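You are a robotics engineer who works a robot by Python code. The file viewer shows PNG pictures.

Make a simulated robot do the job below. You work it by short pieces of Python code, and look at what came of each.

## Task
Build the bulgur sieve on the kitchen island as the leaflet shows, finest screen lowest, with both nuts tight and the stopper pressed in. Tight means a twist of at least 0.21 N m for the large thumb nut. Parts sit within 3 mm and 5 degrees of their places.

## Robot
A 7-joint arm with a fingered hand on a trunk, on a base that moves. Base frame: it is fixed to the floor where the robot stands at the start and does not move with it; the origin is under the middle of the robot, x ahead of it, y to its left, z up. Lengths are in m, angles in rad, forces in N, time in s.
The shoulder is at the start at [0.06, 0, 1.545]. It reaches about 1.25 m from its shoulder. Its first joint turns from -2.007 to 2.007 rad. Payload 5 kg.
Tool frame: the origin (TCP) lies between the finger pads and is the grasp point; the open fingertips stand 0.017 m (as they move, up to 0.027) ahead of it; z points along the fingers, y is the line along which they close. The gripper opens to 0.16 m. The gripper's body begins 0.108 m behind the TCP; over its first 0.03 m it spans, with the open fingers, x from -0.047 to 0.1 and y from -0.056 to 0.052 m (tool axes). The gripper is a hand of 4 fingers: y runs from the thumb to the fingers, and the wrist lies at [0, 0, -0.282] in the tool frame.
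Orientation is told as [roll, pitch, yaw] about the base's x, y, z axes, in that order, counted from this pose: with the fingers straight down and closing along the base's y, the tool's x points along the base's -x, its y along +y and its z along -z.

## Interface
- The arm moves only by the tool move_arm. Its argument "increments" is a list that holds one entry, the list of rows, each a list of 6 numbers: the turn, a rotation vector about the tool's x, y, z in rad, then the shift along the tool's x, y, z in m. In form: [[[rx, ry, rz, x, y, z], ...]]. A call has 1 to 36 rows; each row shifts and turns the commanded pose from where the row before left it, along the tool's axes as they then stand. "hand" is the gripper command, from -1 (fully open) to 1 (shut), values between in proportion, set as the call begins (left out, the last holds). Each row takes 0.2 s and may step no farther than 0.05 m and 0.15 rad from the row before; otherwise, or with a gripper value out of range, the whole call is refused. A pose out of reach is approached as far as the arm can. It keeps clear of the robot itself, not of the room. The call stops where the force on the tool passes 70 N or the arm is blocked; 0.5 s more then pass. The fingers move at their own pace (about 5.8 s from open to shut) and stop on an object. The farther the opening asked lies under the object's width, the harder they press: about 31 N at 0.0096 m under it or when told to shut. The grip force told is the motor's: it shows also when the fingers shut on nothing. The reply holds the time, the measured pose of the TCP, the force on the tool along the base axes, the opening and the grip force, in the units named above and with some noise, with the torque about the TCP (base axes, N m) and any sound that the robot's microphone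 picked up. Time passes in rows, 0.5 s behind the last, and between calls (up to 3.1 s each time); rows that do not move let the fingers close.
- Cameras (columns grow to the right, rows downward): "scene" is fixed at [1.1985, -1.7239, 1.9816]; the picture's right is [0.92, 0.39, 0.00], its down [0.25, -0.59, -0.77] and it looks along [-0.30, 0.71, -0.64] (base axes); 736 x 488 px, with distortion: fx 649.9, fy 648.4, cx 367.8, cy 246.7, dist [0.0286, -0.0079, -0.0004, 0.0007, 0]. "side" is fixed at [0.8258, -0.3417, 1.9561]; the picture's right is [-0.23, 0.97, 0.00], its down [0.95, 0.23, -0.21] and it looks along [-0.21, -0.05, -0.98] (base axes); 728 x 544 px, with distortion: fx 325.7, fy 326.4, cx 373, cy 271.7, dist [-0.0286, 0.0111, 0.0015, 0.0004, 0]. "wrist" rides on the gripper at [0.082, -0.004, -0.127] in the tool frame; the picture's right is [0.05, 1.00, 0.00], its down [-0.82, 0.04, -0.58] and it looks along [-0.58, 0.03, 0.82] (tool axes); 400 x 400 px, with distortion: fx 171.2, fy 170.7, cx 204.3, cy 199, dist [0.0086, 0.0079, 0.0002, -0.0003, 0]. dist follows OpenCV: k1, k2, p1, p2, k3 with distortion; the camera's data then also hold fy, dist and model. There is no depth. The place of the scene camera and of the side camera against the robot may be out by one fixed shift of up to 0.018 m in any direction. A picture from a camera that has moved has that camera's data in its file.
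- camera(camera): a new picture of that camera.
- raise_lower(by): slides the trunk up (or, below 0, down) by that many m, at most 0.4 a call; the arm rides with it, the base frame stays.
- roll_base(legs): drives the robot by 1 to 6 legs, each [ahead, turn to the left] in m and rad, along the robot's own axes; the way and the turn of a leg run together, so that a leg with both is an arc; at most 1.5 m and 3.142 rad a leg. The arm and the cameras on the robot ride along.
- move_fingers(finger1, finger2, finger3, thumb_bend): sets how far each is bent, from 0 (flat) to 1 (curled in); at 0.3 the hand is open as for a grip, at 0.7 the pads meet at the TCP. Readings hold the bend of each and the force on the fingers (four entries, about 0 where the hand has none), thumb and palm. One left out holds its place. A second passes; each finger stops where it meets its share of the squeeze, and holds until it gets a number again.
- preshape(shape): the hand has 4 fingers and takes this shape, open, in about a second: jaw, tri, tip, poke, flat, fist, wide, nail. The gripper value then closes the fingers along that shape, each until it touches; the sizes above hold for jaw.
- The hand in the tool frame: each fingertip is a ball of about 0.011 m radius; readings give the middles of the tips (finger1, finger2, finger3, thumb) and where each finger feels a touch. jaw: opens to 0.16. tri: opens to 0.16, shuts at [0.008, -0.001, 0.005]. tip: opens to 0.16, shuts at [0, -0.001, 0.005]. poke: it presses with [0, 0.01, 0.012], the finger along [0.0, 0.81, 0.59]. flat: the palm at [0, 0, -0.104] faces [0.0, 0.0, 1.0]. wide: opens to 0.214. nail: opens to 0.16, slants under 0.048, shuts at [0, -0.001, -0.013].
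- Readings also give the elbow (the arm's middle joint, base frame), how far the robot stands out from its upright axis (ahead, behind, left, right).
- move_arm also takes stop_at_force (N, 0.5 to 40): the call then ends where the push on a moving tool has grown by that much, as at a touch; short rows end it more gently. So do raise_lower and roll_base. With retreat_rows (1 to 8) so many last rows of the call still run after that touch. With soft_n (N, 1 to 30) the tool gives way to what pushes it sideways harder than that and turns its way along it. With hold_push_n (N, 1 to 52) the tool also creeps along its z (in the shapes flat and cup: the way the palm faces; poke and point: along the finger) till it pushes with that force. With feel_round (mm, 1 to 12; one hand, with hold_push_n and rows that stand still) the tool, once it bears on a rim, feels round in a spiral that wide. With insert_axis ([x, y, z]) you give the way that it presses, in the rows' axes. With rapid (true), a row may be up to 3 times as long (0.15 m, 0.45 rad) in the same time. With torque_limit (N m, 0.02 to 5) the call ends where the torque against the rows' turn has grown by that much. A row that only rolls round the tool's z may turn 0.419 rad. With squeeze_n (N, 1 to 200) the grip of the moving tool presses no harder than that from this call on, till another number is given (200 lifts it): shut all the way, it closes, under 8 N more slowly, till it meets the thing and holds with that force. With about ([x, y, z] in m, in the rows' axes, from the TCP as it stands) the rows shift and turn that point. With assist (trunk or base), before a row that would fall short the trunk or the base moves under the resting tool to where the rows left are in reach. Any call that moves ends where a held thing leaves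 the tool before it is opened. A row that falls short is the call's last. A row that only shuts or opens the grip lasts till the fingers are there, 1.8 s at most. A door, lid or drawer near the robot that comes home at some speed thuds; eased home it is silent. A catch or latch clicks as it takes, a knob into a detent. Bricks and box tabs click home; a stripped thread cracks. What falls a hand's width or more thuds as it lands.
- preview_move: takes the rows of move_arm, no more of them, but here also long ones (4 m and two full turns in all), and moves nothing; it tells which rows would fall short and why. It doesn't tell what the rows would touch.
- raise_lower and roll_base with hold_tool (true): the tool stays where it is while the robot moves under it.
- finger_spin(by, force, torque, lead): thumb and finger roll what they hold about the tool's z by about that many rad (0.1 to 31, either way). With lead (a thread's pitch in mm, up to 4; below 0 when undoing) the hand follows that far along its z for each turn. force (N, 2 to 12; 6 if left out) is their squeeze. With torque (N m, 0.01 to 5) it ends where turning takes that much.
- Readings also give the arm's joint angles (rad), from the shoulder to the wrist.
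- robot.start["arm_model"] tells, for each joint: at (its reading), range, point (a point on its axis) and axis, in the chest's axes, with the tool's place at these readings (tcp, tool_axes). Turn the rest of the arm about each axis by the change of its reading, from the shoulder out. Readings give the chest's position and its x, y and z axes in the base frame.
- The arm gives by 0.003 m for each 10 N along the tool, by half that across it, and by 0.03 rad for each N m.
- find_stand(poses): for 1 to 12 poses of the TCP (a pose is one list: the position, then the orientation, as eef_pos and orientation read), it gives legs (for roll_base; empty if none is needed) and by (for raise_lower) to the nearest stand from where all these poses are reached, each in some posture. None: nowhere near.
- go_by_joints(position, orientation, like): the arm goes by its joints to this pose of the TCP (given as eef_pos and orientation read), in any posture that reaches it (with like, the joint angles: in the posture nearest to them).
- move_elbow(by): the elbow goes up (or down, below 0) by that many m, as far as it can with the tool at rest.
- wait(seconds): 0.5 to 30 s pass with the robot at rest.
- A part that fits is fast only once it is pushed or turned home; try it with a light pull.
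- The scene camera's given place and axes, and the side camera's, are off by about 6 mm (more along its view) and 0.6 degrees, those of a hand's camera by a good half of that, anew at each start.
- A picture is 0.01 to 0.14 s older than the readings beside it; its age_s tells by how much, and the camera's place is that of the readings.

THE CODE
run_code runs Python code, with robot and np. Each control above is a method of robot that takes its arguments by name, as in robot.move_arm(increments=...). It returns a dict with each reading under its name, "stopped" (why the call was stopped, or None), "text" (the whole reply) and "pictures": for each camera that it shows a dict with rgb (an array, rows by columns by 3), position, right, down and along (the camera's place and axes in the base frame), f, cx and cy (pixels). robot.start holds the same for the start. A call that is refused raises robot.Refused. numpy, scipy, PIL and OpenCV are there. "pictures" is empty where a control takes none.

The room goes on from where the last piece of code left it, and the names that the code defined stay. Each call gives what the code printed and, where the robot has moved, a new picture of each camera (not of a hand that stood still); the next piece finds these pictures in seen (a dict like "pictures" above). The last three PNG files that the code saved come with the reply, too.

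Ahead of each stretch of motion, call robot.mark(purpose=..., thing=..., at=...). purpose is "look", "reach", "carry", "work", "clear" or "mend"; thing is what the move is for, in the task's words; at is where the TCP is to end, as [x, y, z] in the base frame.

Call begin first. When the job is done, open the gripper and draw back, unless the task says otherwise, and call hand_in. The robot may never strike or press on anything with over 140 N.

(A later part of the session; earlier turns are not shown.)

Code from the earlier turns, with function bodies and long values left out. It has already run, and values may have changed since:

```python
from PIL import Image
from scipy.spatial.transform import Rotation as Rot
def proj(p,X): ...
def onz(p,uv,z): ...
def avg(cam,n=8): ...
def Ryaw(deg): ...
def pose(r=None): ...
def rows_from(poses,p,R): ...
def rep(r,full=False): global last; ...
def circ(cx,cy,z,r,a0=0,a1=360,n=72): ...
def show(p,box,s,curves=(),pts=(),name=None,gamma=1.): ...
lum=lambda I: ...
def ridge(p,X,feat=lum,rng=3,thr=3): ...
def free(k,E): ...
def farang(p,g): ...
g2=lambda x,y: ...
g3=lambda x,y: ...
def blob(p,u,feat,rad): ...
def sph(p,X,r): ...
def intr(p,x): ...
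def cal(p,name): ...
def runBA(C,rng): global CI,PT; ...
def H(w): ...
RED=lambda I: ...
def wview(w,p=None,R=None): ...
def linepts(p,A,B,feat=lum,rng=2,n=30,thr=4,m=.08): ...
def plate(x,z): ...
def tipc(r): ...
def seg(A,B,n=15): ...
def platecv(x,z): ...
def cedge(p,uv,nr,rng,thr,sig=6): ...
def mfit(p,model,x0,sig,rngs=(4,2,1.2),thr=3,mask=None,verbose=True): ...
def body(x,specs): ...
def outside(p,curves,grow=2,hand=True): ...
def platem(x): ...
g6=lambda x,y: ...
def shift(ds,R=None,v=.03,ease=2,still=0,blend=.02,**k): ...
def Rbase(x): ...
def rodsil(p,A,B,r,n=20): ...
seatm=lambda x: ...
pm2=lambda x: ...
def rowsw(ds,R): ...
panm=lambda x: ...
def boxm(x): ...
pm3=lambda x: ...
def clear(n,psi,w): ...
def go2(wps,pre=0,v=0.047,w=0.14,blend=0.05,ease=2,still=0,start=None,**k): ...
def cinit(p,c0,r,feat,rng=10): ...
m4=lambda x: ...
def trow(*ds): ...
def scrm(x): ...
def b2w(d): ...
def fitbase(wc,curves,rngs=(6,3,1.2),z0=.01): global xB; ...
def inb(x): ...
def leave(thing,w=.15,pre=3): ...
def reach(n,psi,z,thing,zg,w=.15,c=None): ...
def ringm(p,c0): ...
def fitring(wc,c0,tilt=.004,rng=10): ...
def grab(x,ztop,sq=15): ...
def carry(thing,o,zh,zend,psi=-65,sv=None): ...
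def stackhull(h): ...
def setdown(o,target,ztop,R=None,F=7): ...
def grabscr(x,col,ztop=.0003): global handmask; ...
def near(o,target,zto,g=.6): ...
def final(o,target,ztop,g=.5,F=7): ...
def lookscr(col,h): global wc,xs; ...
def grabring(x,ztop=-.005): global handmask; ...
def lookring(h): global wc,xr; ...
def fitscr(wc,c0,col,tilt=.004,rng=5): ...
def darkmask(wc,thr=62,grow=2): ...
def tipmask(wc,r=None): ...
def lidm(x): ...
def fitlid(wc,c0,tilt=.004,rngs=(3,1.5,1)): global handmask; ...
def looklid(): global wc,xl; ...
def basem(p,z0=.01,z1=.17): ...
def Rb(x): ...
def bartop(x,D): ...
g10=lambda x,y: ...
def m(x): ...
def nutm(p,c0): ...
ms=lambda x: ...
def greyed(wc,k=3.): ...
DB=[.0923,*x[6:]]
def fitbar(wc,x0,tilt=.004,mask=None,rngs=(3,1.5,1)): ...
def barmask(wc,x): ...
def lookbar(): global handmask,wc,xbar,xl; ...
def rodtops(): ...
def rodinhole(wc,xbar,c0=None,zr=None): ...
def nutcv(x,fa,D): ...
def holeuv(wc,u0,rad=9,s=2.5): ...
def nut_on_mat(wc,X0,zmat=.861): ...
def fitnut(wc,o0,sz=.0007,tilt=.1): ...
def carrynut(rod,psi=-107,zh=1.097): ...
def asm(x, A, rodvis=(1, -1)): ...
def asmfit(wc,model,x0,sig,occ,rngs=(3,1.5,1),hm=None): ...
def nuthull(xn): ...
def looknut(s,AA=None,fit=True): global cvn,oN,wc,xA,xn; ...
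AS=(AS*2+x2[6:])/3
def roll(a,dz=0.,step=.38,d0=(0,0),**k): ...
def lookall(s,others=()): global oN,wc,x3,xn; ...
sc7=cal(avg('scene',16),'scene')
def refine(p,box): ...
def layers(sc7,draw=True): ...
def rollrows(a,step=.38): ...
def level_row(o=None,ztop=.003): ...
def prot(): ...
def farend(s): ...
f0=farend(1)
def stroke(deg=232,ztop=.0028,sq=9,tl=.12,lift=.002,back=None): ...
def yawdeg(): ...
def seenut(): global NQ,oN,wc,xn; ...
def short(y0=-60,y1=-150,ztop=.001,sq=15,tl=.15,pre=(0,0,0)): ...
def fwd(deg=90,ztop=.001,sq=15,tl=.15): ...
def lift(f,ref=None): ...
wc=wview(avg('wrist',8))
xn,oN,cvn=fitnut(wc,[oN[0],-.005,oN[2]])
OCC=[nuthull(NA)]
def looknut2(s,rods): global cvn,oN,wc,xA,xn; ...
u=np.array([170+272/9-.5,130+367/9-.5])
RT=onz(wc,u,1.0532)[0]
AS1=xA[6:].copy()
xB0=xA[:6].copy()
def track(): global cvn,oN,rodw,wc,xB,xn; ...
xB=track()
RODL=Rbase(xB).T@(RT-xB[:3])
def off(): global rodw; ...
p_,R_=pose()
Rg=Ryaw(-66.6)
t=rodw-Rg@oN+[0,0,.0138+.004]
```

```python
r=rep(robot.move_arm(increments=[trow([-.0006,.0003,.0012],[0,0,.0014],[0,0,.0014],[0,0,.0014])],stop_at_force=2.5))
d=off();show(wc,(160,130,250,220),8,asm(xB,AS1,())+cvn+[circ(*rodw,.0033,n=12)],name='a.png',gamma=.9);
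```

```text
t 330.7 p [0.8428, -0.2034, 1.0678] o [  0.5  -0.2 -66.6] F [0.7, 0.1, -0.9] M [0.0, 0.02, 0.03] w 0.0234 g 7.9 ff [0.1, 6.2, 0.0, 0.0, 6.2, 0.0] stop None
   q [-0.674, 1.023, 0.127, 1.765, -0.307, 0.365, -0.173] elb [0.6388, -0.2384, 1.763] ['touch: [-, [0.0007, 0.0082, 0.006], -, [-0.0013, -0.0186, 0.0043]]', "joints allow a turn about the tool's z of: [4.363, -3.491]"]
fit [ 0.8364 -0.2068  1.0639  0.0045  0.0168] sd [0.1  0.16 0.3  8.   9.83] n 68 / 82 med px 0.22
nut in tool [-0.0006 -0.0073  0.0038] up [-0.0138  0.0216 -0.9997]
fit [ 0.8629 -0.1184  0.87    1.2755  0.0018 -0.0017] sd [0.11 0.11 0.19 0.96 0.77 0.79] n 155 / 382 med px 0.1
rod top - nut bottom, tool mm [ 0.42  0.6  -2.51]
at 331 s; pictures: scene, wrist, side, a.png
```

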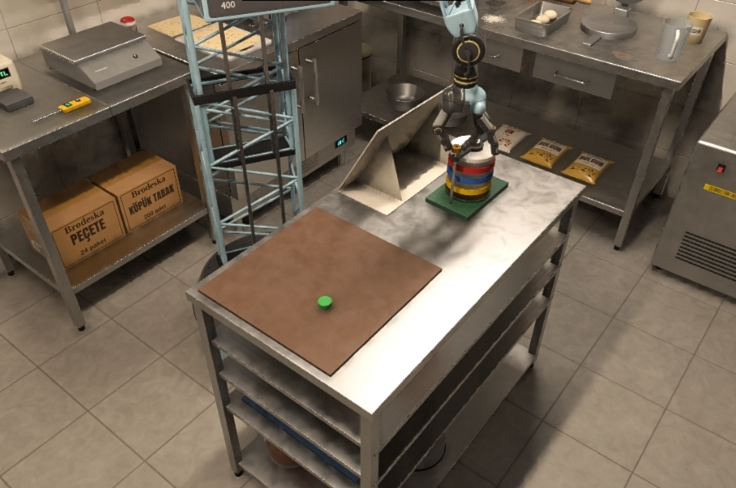

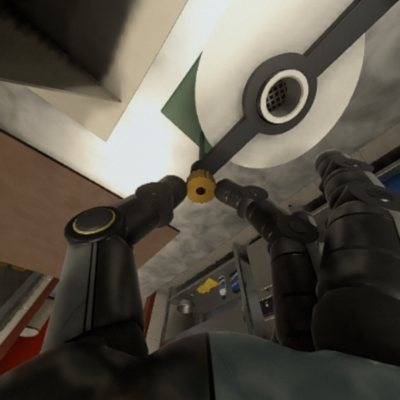

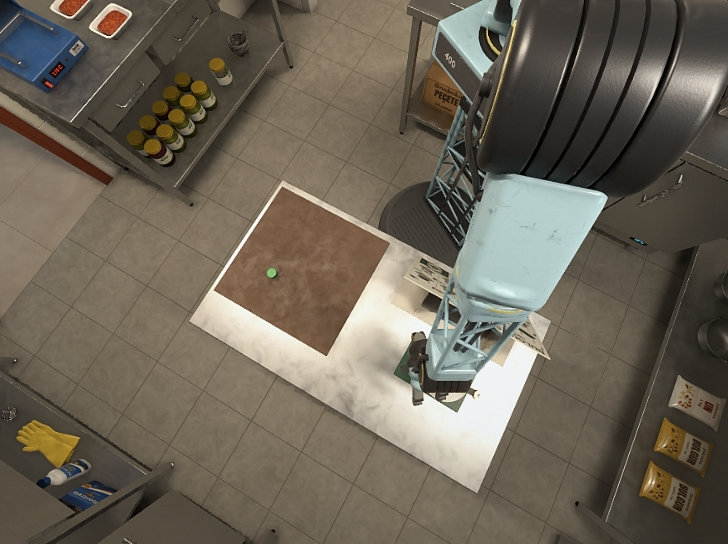

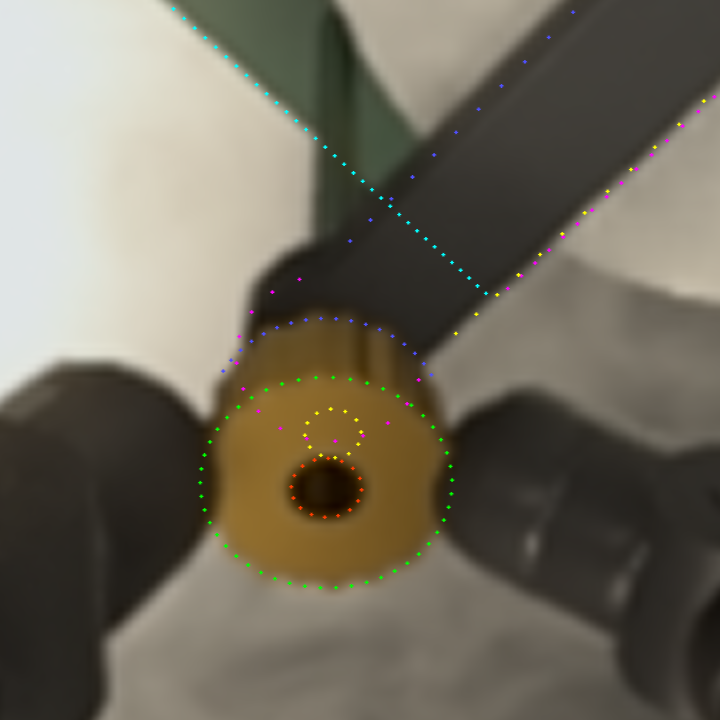

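```python
r=rep(robot.move_arm(increments=[trow([.0002,.0005,.0015],*[[0,0,.0016]]*10)],stop_at_force=3.5))
d=off();show(wc,(160,130,250,220),8,cvn+[circ(*rodw,.0033,n=12)],name='a.png',gamma=.9);
f=farend(1);Image.fromarray(np.hstack([f0,f])).save('b.png')
```

```text
t 333.6 p [0.8433, -0.2037, 1.0528] o [  0.5  -0.2 -66.6] F [0.6, -2.3, -0.3] M [-0.01, -0.01, 0.03] w 0.0229 g 7.9 ff [0.1, 6.7, 0.0, 0.0, 7.3, 0.0] stop stopped in row 11: the force on the tool changed by as much as was asked; the commanded pose now lies on the row's line, as far along as the tool got
   q [-0.681, 1.051, 0.12, 1.751, -0.309, 0.349, -0.169] elb [0.6448, -0.2364, 1.7528] ['touch: [-, [0.0006, 0.0074, 0.0058], -, [-0.0007, -0.019, 0.004]]', "joints allow a turn about the tool's z of: [4.363, -3.491]", "stopped in row 11: the force on the tool changed by as much as was asked; the commanded pose now lies on the row's line, as far along as the tool got"]
fit [ 0.8373 -0.2075  1.0487  0.0006  0.0119] sd [ 0.1   0.17  0.31  8.68 10.17] n 58 / 82 med px 0.25
nut in tool [-0.0011 -0.0071  0.004 ] up [-0.0082  0.0197 -0.9998]
fit [ 0.8627 -0.1186  0.8703  1.2758  0.0006 -0.0006] sd [0.11 0.11 0.16 1.03 0.72 0.76] n 158 / 382 med px 0.16
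rod top - nut bottom, tool mm [  1.34   0.3  -18.16]
at 334 s; pictures: scene, wrist, side, a.png, b.png
```

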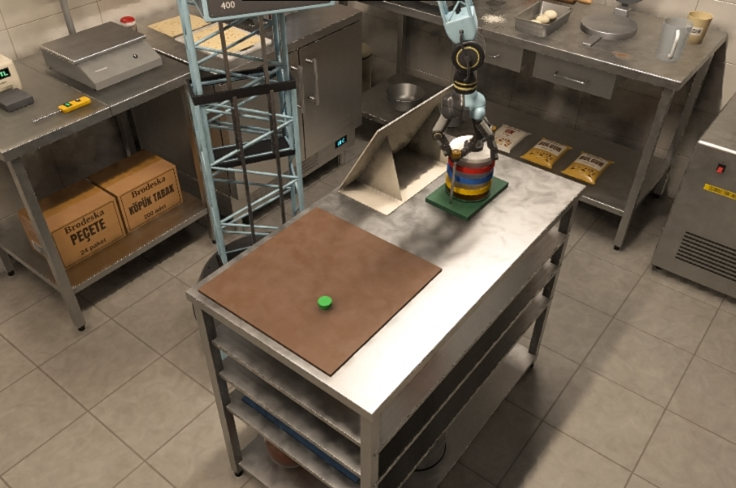

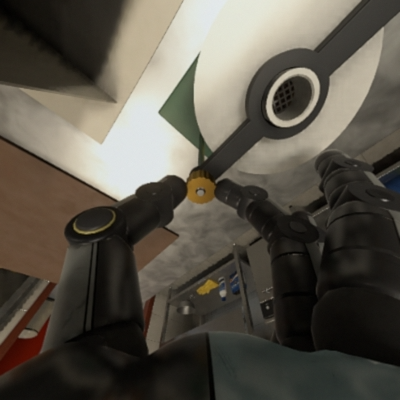

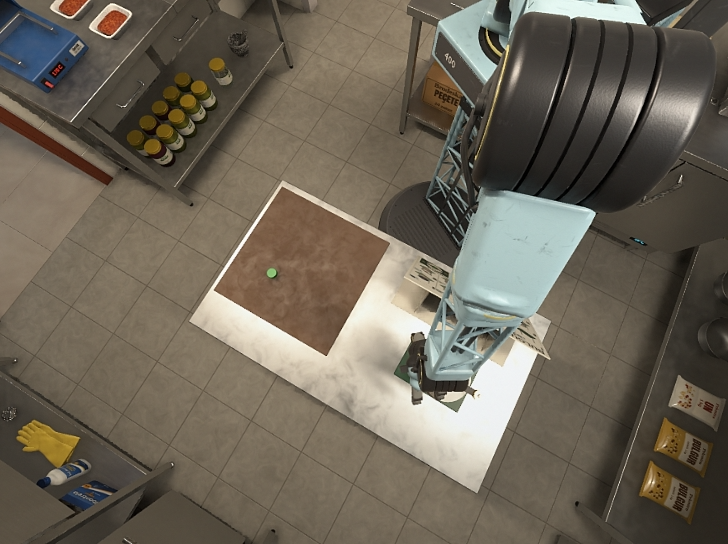

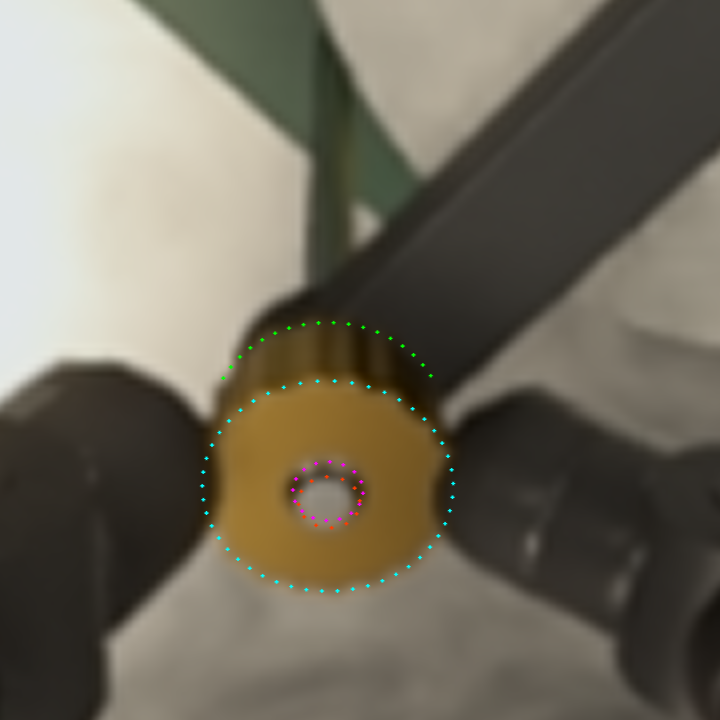

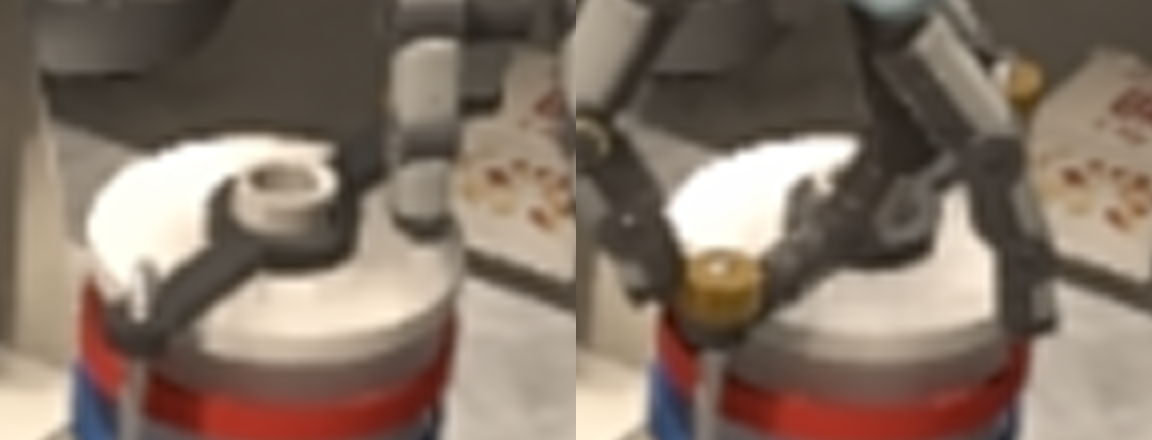

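```python
robot.mark(purpose='work',thing='second thumb nut',at=[.8365,-.2055,1.047])
NW=np.array([.8368,-.2065]);ZROD=1.0525;PR=.0035
i0=seenut();prot()
rows=rollrows(np.radians(232),.3)
try:
    r=rep(robot.move_arm(increments=[rows],about=[-.0008,-.0059,0.],hold_push_n=1.5,torque_limit=.12))
except robot.Refused as e:
    print('refused',e)
i1=seenut();prot();Image.fromarray(np.hstack([i0,i1,farend(1)])).save('a.png')
```

```text
nut [ 0.8371 -0.2079  1.0482] in tool [-0.0013 -0.0074  0.0045] n 52 /66
protrusion mm 2.81 20
t 338.1 p [0.8333, -0.2024, 1.0525] o [-0.2 -0.5 61.4] F [1.2, -2.0, 2.2] M [-0.06, 0.02, 0.02] w 0.023 g 7.7 ff [0.1, 5.7, 0.1, 0.0, 8.2, 0.0] stop None
   q [-1.208, 1.155, -0.569, 1.778, 1.141, 0.579, 2.742] elb [0.6288, -0.0204, 1.7081] ['touch: [-, [0.0004, 0.0062, 0.0061], -, [0.0001, -0.0202, 0.0044]]', "joints allow a turn about the tool's z of: [0.349, -6.283]"]
nut [ 0.8408 -0.2055  1.0495] in tool [-0.0008 -0.008   0.003 ] n 57 /66
protrusion mm 3.34 19
at 338 s; pictures: scene, wrist, side, a.png
```

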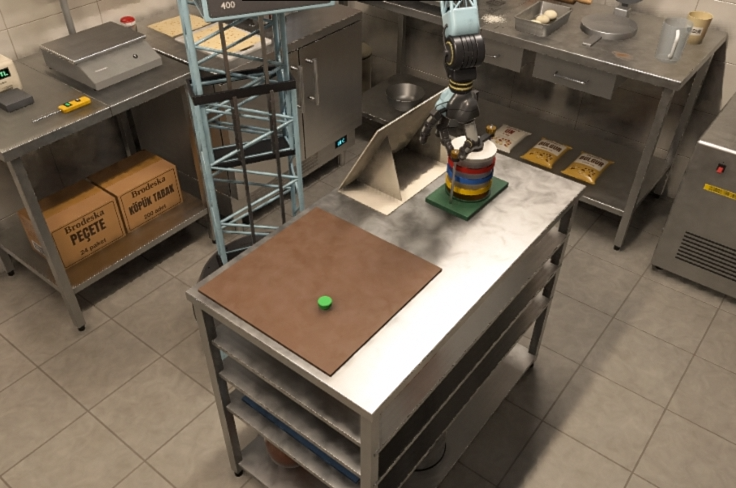

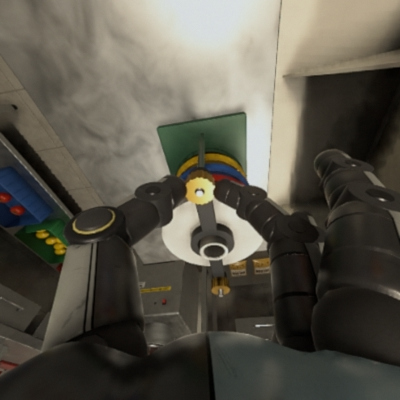

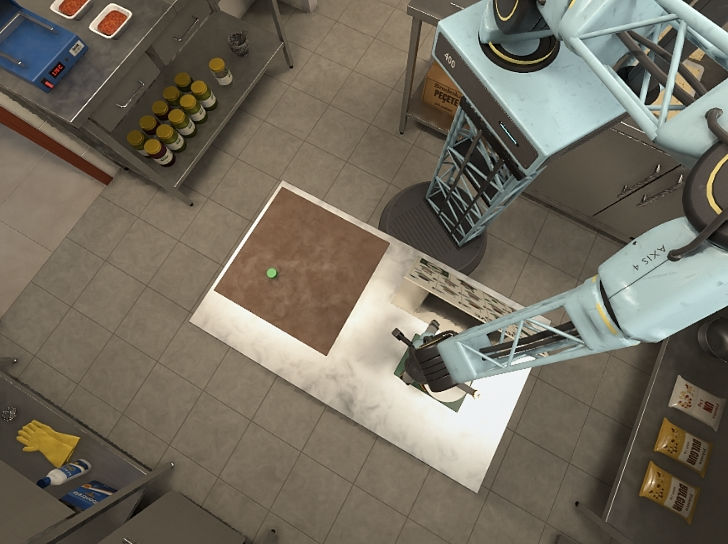

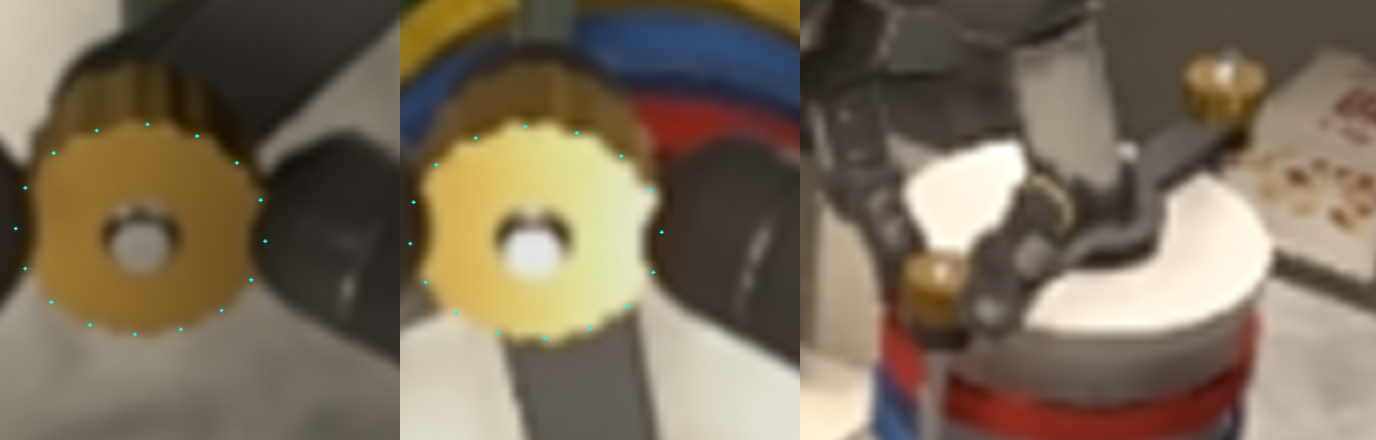

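```python
r=rep(robot.move_arm(increments=[[[0.]*6]*3+trow([-.0005,-.003,-.001],[-.0005,-.003,-.001])+rollrows(-np.radians(234))],hand=H(.04)))
PR=.0036;i0=seenut();prot();Image.fromarray(np.hstack([i0,farend(1)])).save('a.png')
```

```text
t 343.6 p [0.8379, -0.2047, 1.0534] o [  0.2  -0.1 -64.4] F [0.3, 0.0, -0.2] M [0.01, 0.01, 0.0] w 0.0408 g 0.1 ff [0.0, 0.0, 0.0, 0.0, 0.0, 0.1] stop None
   q [-0.665, 1.049, 0.136, 1.761, -0.349, 0.351, -0.175] elb [0.6415, -0.2427, 1.7525] ["joints allow a turn about the tool's z of: [4.363, -3.491]"]
nut [ 0.8365 -0.2065  1.0483] in tool [-0.001  -0.0021  0.0051] n 56 /66
protrusion mm 3.94 20
at 344 s; pictures: scene, wrist, side, a.png
```

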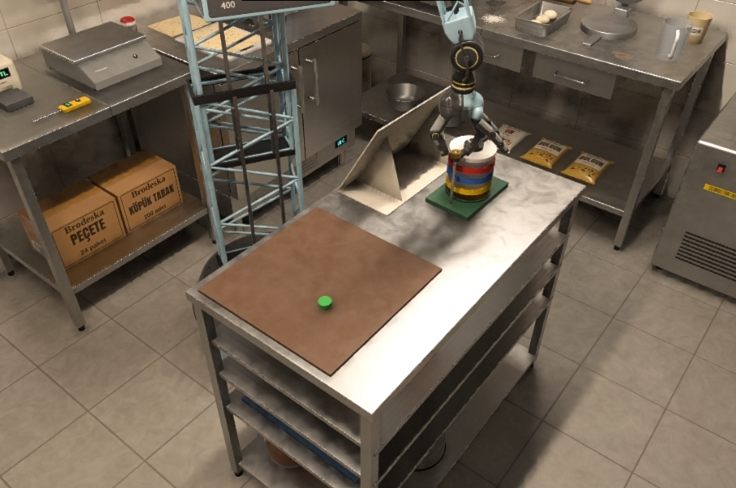

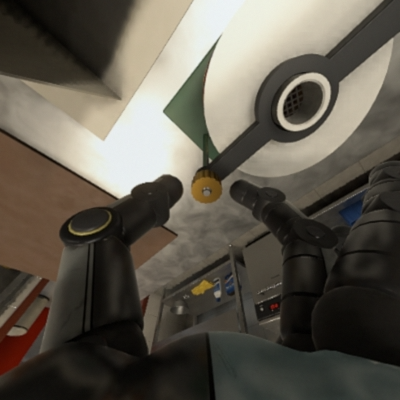

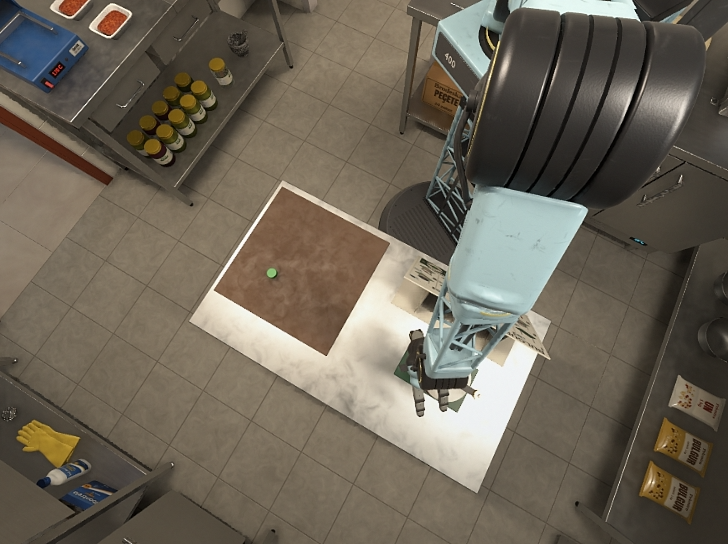

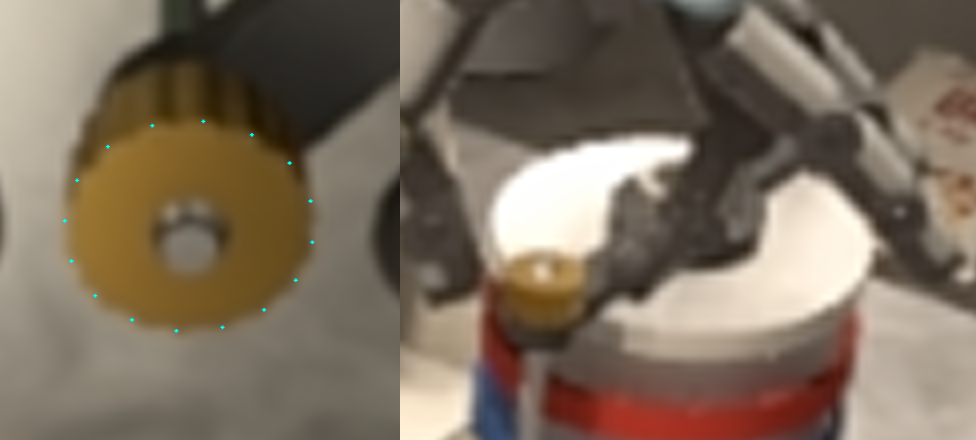

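```python
def turn(deg=216,ztop=.0038,sq=9,tl=.12):
    p_,R_=pose();X=onz(wc,proj(wc,xn[:3]),(ZROD-PR+xn[2])/2)[0];o=R_.T@(X-p_);print('o',o);assert np.abs(o[:2]-[0,-.0015]).max()<.0035 and NQ>35
    r=rep(robot.move_arm(increments=[[level_row(o,ztop)]+[[0.]*6]*4+rollrows(np.radians(deg))],hand=1,squeeze_n=sq,hold_push_n=1.5,torque_limit=tl))
    return r,seenut()
def back(y0=-64,lift=.0015):
    cur=(yawdeg()-y0-20)%360+y0+20-360
    r=rep(robot.move_arm(increments=[[[0.]*6,[0.]*6,[0,0,0,0,0,-lift]]+rollrows(-np.radians(y0-cur))],hand=H(.04)));assert r['stopped'] is None
    return seenut()
NW=np.array([.8367,-.2062]);PR=.0039
r,i1=turn();PR=.0046;prot();Image.fromarray(np.hstack([i1,farend(1)])).save('a.png')
```

```text
o [-0.0009 -0.0021  0.0049]
t 347.2 p [0.831, -0.206, 1.0487] o [  -0.3   -0.3 -172.7] F [-7.5, -2.1, -0.4] M [-0.04, 0.04, -0.02] w 0.0232 g 9.0 ff [0.1, 8.5, 0.0, 0.0, 7.0, 0.0] stop stopped in row 12: the torque grew by the amount asked; the commanded pose is now the measured one
   q [-0.904, 1.058, -0.176, 1.765, 0.459, 0.367, 1.035] elb [0.6441, -0.1484, 1.7496] ['touch: [-, [0.0019, 0.0134, 0.0054], -, [0.0031, -0.012, 0.0031]]', "joints allow a turn about the tool's z of: [2.443, -5.411]", 'stopped in row 12: the torque grew by the amount asked; the commanded pose is now the measured one']
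nut [ 0.8376 -0.2038  1.0463] in tool [ 0.0068 -0.0014  0.0024] n 47 /66
protrusion mm 4.37 17
at 347 s; pictures: scene, wrist, side, a.png
```

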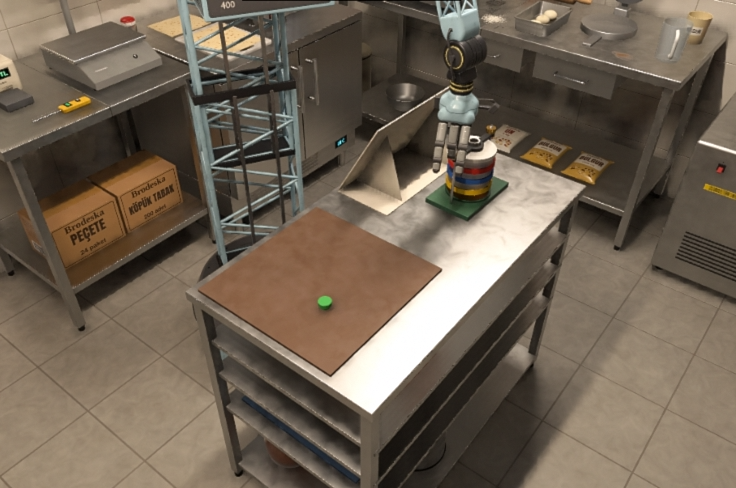

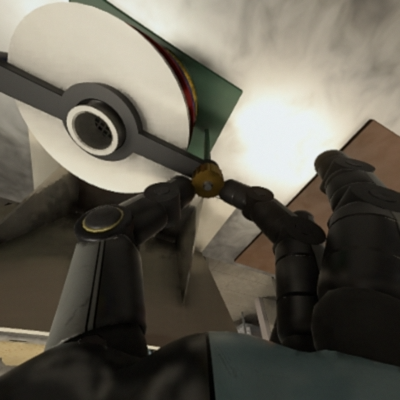

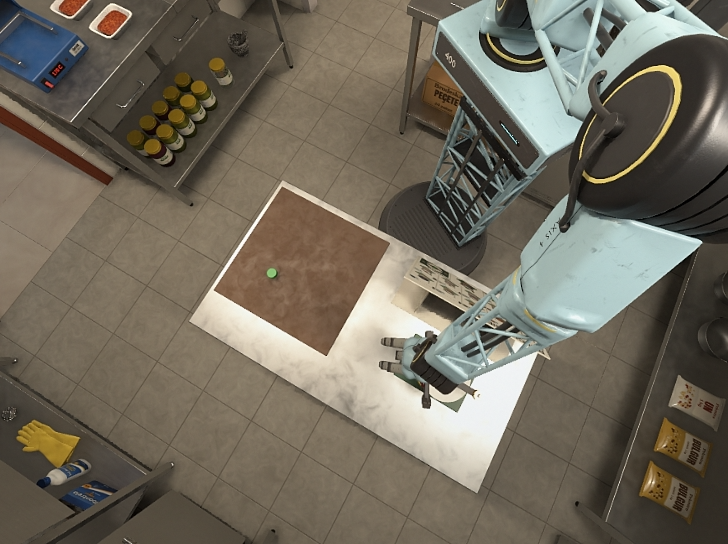

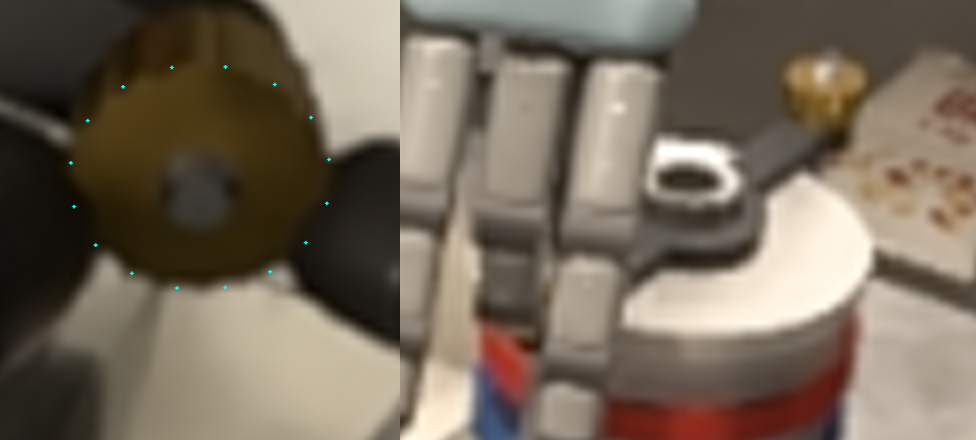

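```python
robot.mark(purpose='mend',thing='second thumb nut',at=[.8375,-.2045,1.053])
p_,R_=pose();dw=R_@[.0064,0,0];y0=yawdeg()
ps=[(p_+[0,0,.0035],R_@Rot.from_rotvec([0,0,-.08]).as_matrix()),(p_+[0,0,.004]+dw/2,R_@Rot.from_rotvec([0,0,-.22]).as_matrix()),(p_+[0,0,.004]+dw,R_@Rot.from_rotvec([0,0,-.36]).as_matrix())]
rows=[[0.]*6]*2+rows_from(ps,p_,R_)+rollrows(-(np.radians(-64-y0)-.36))
r=rep(robot.move_arm(increments=[rows],hand=H(.042)))
PR=.0044;i0=seenut();prot()
def rodtool():
    global xB,rodw
    xB,E=asmfit(wc,lambda x:asm(x,AS1,()),xB0,[.004]*3+[.005,.003,.003],[nuthull(xn)]+OCC,hm=tipmask(wc),rngs=(4,2,1.5,1))
    rodw=xB[:3]+Rbase(xB)@RODL;p_,R_=pose();d=R_.T@(rodw-p_);print('rod top in tool mm',(d*1000).round(2));return d
d=rodtool();Image.fromarray(np.hstack([i0,farend(1)])).save('a.png');show(wc,(100,0,400,250),3,asm(xB,AS1,()),name='b.png',gamma=.9);
```

```text
t 352.3 p [0.8419, -0.2048, 1.0539] o [ -0.1   0.2 -62.9] F [0.3, -0.4, -0.3] M [-0.02, -0.02, -0.04] w 0.0424 g 0.0 ff [0.1, 0.1, 0.0, 0.0, 0.0, 0.1] stop None
   q [-0.656, 1.052, 0.145, 1.749, -0.349, 0.367, -0.204] elb [0.6419, -0.2446, 1.7519] ["joints allow a turn about the tool's z of: [4.363, -3.491]"]
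nut [ 0.8392 -0.2069  1.0477] in tool [-0.0006 -0.0034  0.0062] n 62 /66
protrusion mm 4.04 20
fit [ 0.8638 -0.1179  0.8693  1.2832 -0.0031  0.0048] sd [0.1  0.11 0.16 1.05 0.73 0.76] n 160 / 382 med px 0.19
rod top in tool mm [ 0.9  -2.24  1.37]
at 352 s; pictures: scene, wrist, side, a.png, b.png
```

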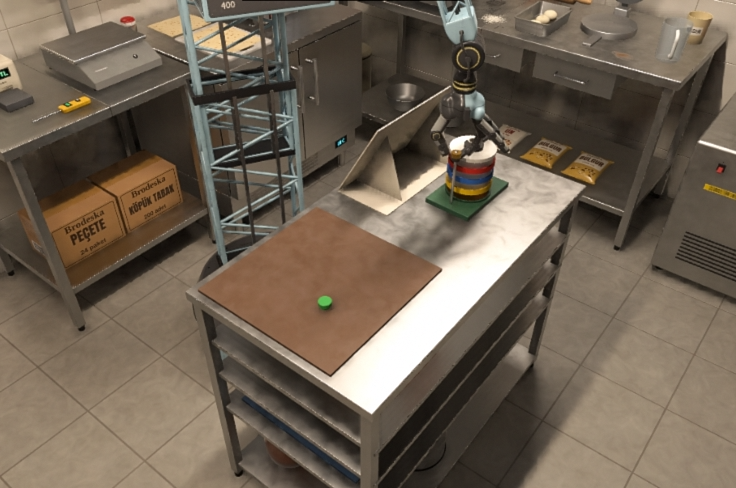

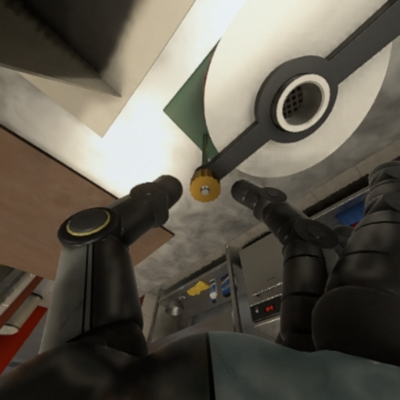

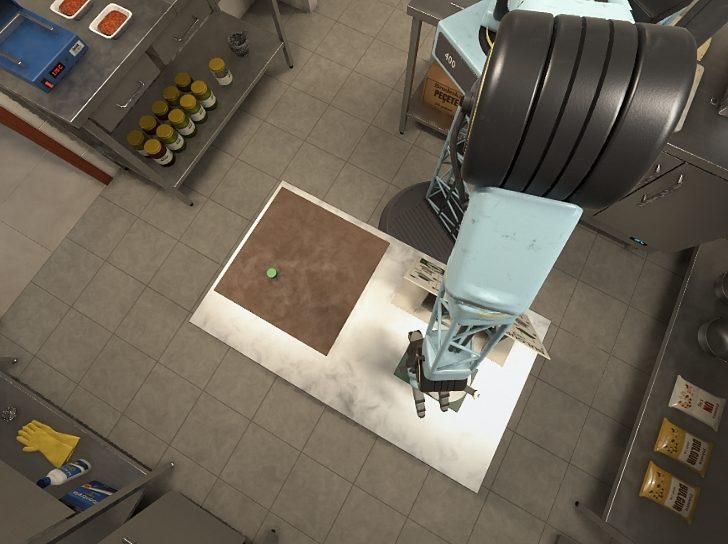

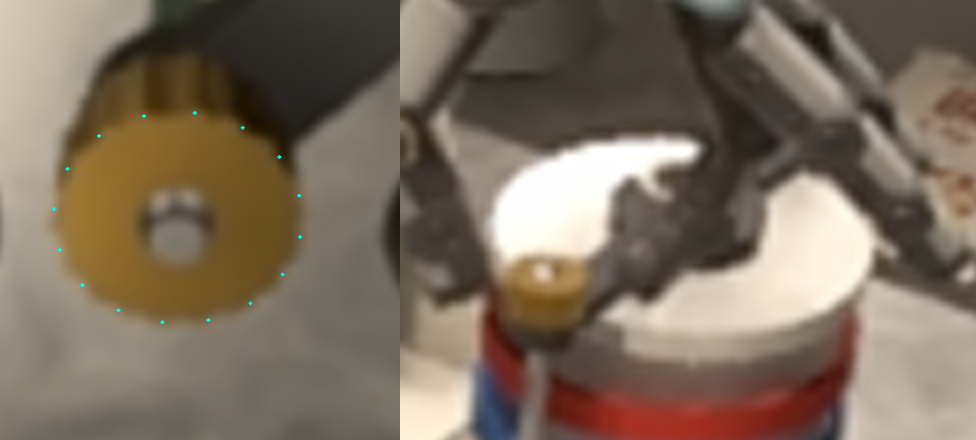

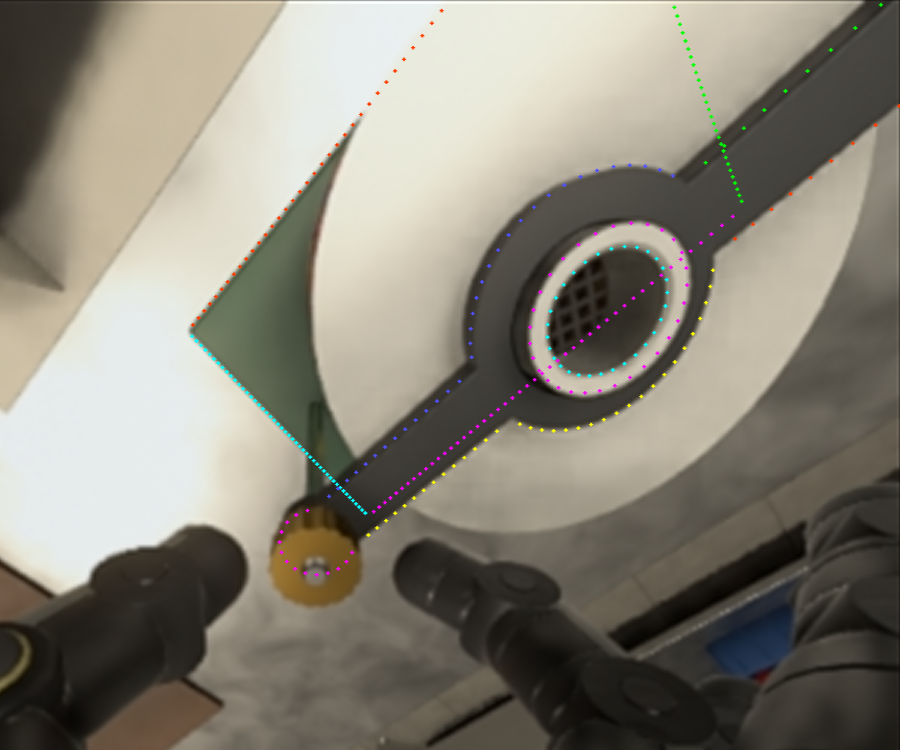

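```python
def asm2(x):
    A=x[6:];Rm=Rbase(x);Q=np.array([[i*.115,j*.0749,0] for i,j in[(-1,1),(-1,-1),(1,-1),(1,1)]])
    cs=[seg(Q[i],Q[(i+1)%4],50)[1:-1] for i in range(4)]
    bt=bartop(np.r_[A[1:5],0,A[8]],DB);cs+=bt[:2]+bt[3:5]+bt[7:]
    cs+=[circ(A[5],A[6],A[7],.0130,n=30),circ(A[5],A[6],A[7],.0170,n=30),circ(A[5],A[6],A[9],A[10],n=90)]
    return [c_@Rm.T+x[:3] for c_ in cs]
x3,E=asmfit(wc,asm2,np.r_[.8635,-.117,.871,1.275,0,0,AS1,.02,.149,.07],[.004]*3+[.01,.002,.002]+[.0003,.002,.002,.002,.01,.002,.002,.001,.02,.001,.002],[nuthull(xn)]+OCC,hm=tipmask(wc),rngs=(5,3,1.5,1))
print('nut top in base',Rbase(x3).T@(xn[:3]-x3[:3]),'bar',x3[7:11],x3[14],'neck',x3[11:14],'lid',x3[15:])
show(wc,(100,0,400,250),3,asm2(x3),name='b.png',gamma=.9)
sc=cal(avg('scene',12),'scene')
Image.fromarray(np.hstack([show(s_,(415,110,520,225),6,gamma=.8) for s_ in (sc7,sc)])).save('a.png')
```

```text
fit [ 0.8641 -0.1176  0.8713  1.281  -0.0096 -0.0016  0.1827 -0.0028  0.0004  0.1646  0.0195 -0.0008 -0.0001  0.1733 -0.0349  0.1485  0.0672] sd [0.19 0.22 0.7  2.41 1.15 1.73 0.3  0.36 0.38 0.75 4.43 0.36 0.39 0.66 8.56 0.67 0.16] n 209 / 472 med px 0.1
nut top in base [-0.0942 -0.0024  0.1756] bar [-0.0028  0.0004  0.1646  0.0195] -0.03486692739876826 neck [-0.0008 -0.0001  0.1733] lid [0.1485 0.0672]
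at 352 s; pictures: b.png, a.png
```

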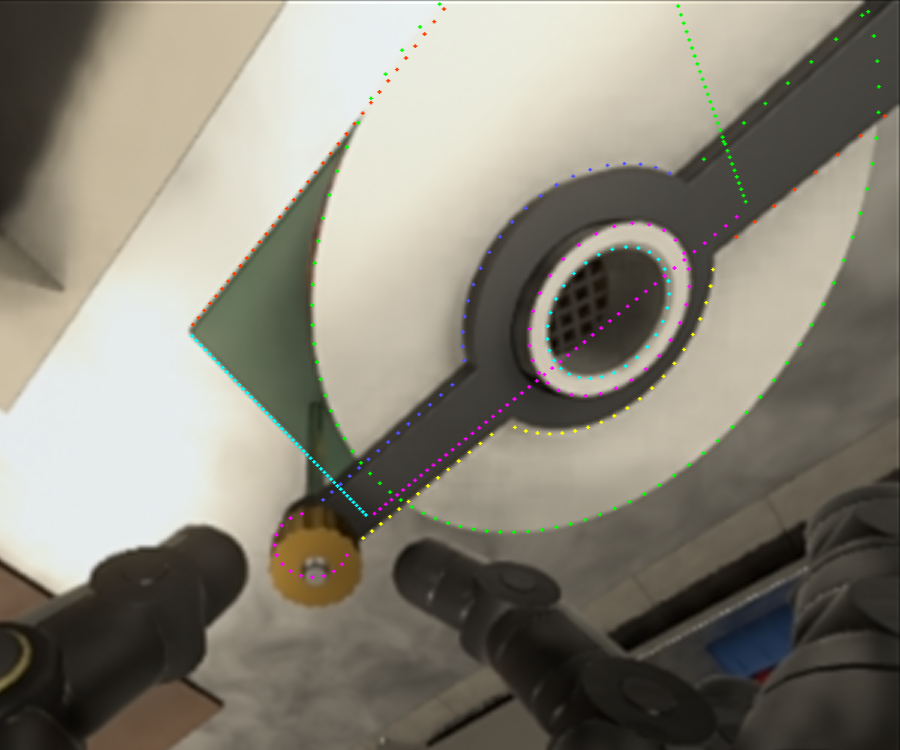

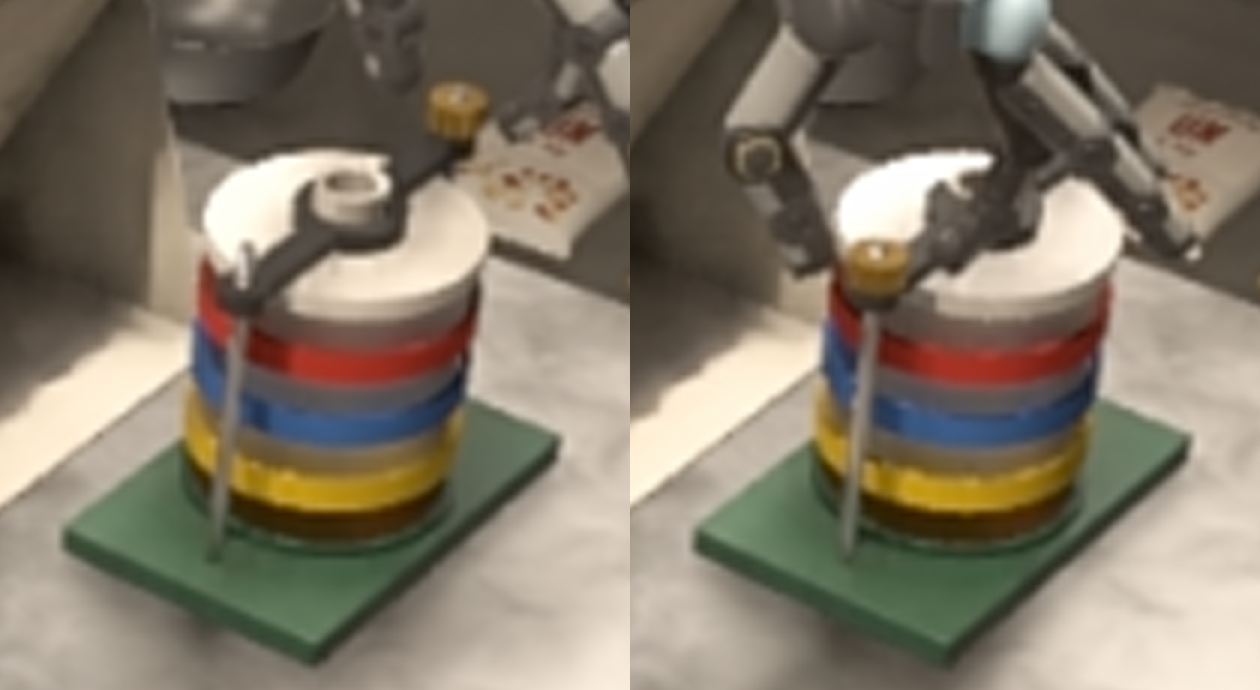

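```python
robot.mark(purpose='work',thing='second thumb nut',at=[.839,-.206,1.047])
NW=np.array([.8388,-.2065])
def turn(deg=216,ztop=.0049,sq=9,tl=.12):
    p_,R_=pose();X=onz(wc,proj(wc,xn[:3]),(ZROD-PR+2*xn[2])/3)[0];o=R_.T@(X-p_);print('o',o);assert np.abs(o[:2]-[0,-.0015]).max()<.0035 and NQ>35
    r=rep(robot.move_arm(increments=[[level_row(o,ztop)]+[[0.]*6]*4+rollrows(np.radians(deg),.33)],hand=1,squeeze_n=sq,torque_limit=tl))
    return r,seenut()
PR=.0042
r,i1=turn();PR=.0049;prot();Image.fromarray(np.hstack([i1,farend(1)])).save('a.png')
```

```text
o [-0.0005 -0.0034  0.006 ]
t 356.3 p [0.8394, -0.2065, 1.0516] o [ 0.1 -0.5 80.3] F [-4.1, -0.3, 0.8] M [-0.02, -0.02, 0.0] w 0.0227 g 9.2 ff [0.0, 9.7, 0.1, 0.0, 5.8, 0.1] stop None
   q [-1.166, 1.145, -0.529, 1.751, 1.058, 0.565, 2.47] elb [0.6353, -0.0394, 1.7152] ['touch: [-, [0.0015, 0.0152, 0.0062], -, [-0.0015, -0.0119, 0.0058]]', "joints allow a turn about the tool's z of: [0.698, -6.283]"]
nut [ 0.8403 -0.2062  1.0474] in tool [-0.0004 -0.0008  0.0042] n 56 /66
protrusion mm 4.87 9
at 356 s; pictures: scene, wrist, side, a.png
```

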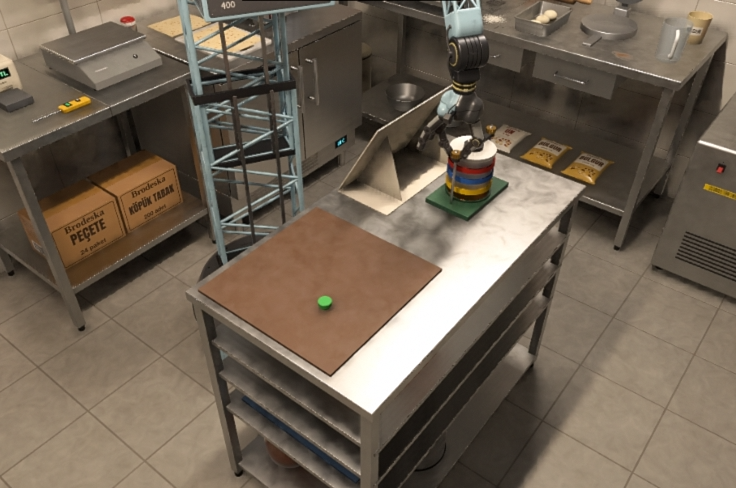

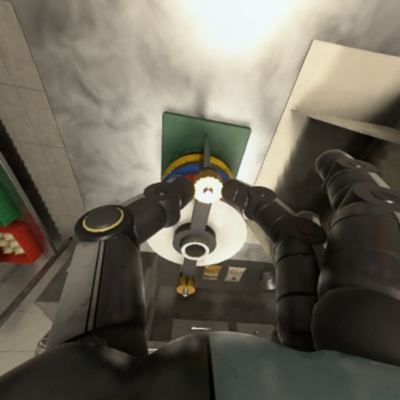

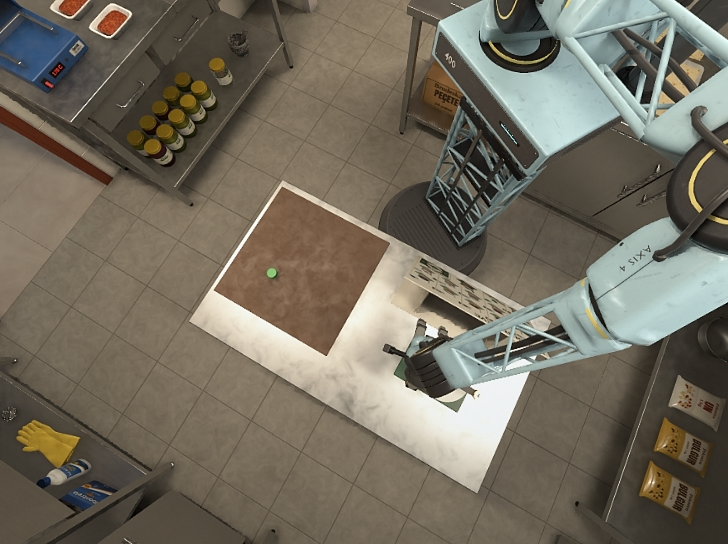

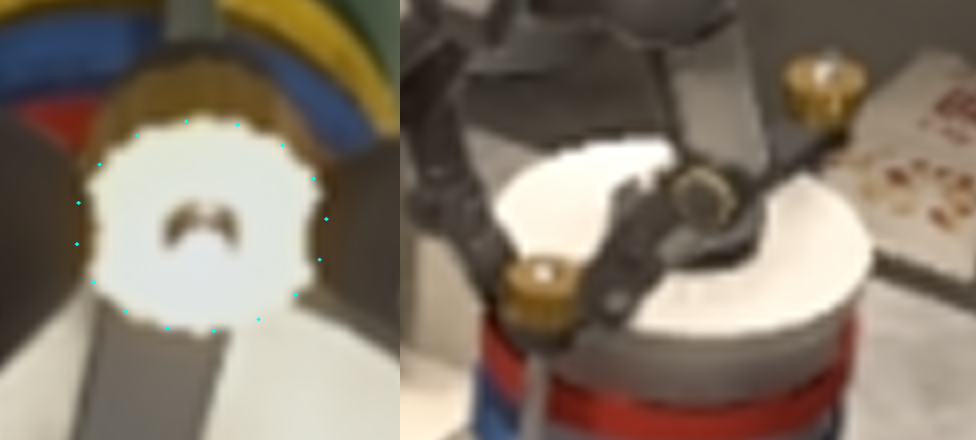

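```python
i0=back(lift=.001);prot()
r,i1=turn();PR=.0056;Image.fromarray(np.hstack([i0,i1,farend(1)])).save('a.png')
```

```text
t 361.6 p [0.8379, -0.2054, 1.0525] o [ -0.1   0.4 -63.8] F [-0.5, 0.2, 0.1] M [0.0, 0.0, 0.0] w 0.0397 g 0.2 ff [0.0, 0.0, 0.0, 0.0, 0.0, 0.1] stop None
   q [-0.649, 1.052, 0.15, 1.752, -0.358, 0.367, -0.187] elb [0.6401, -0.2503, 1.7513] ["joints allow a turn about the tool's z of: [4.363, -3.491]"]
nut [ 0.8366 -0.2061  1.0461] in tool [-0.0001 -0.0015  0.0064] n 58 /66
protrusion mm 4.94 19
o [ 0.0002 -0.0015  0.0059]
t 366.5 p [0.8405, -0.2052, 1.0507] o [-0.4 -0.1 79.9] F [-3.4, 1.7, 0.7] M [0.02, 0.0, 0.02] w 0.0234 g 9.1 ff [0.0, 9.4, 0.1, 0.0, 5.2, 0.0] stop None
   q [-1.176, 1.145, -0.534, 1.759, 1.073, 0.557, 2.466] elb [0.6328, -0.0379, 1.7127] ['touch: [-, [0.0004, 0.0136, 0.0053], -, [0.0002, -0.0132, 0.0062]]', "joints allow a turn about the tool's z of: [0.698, -6.283]"]
nut [ 0.8422 -0.2058  1.0469] in tool [ 0.0003 -0.0018  0.0038] n 54 /66
at 367 s; pictures: scene, wrist, side, a.png
```

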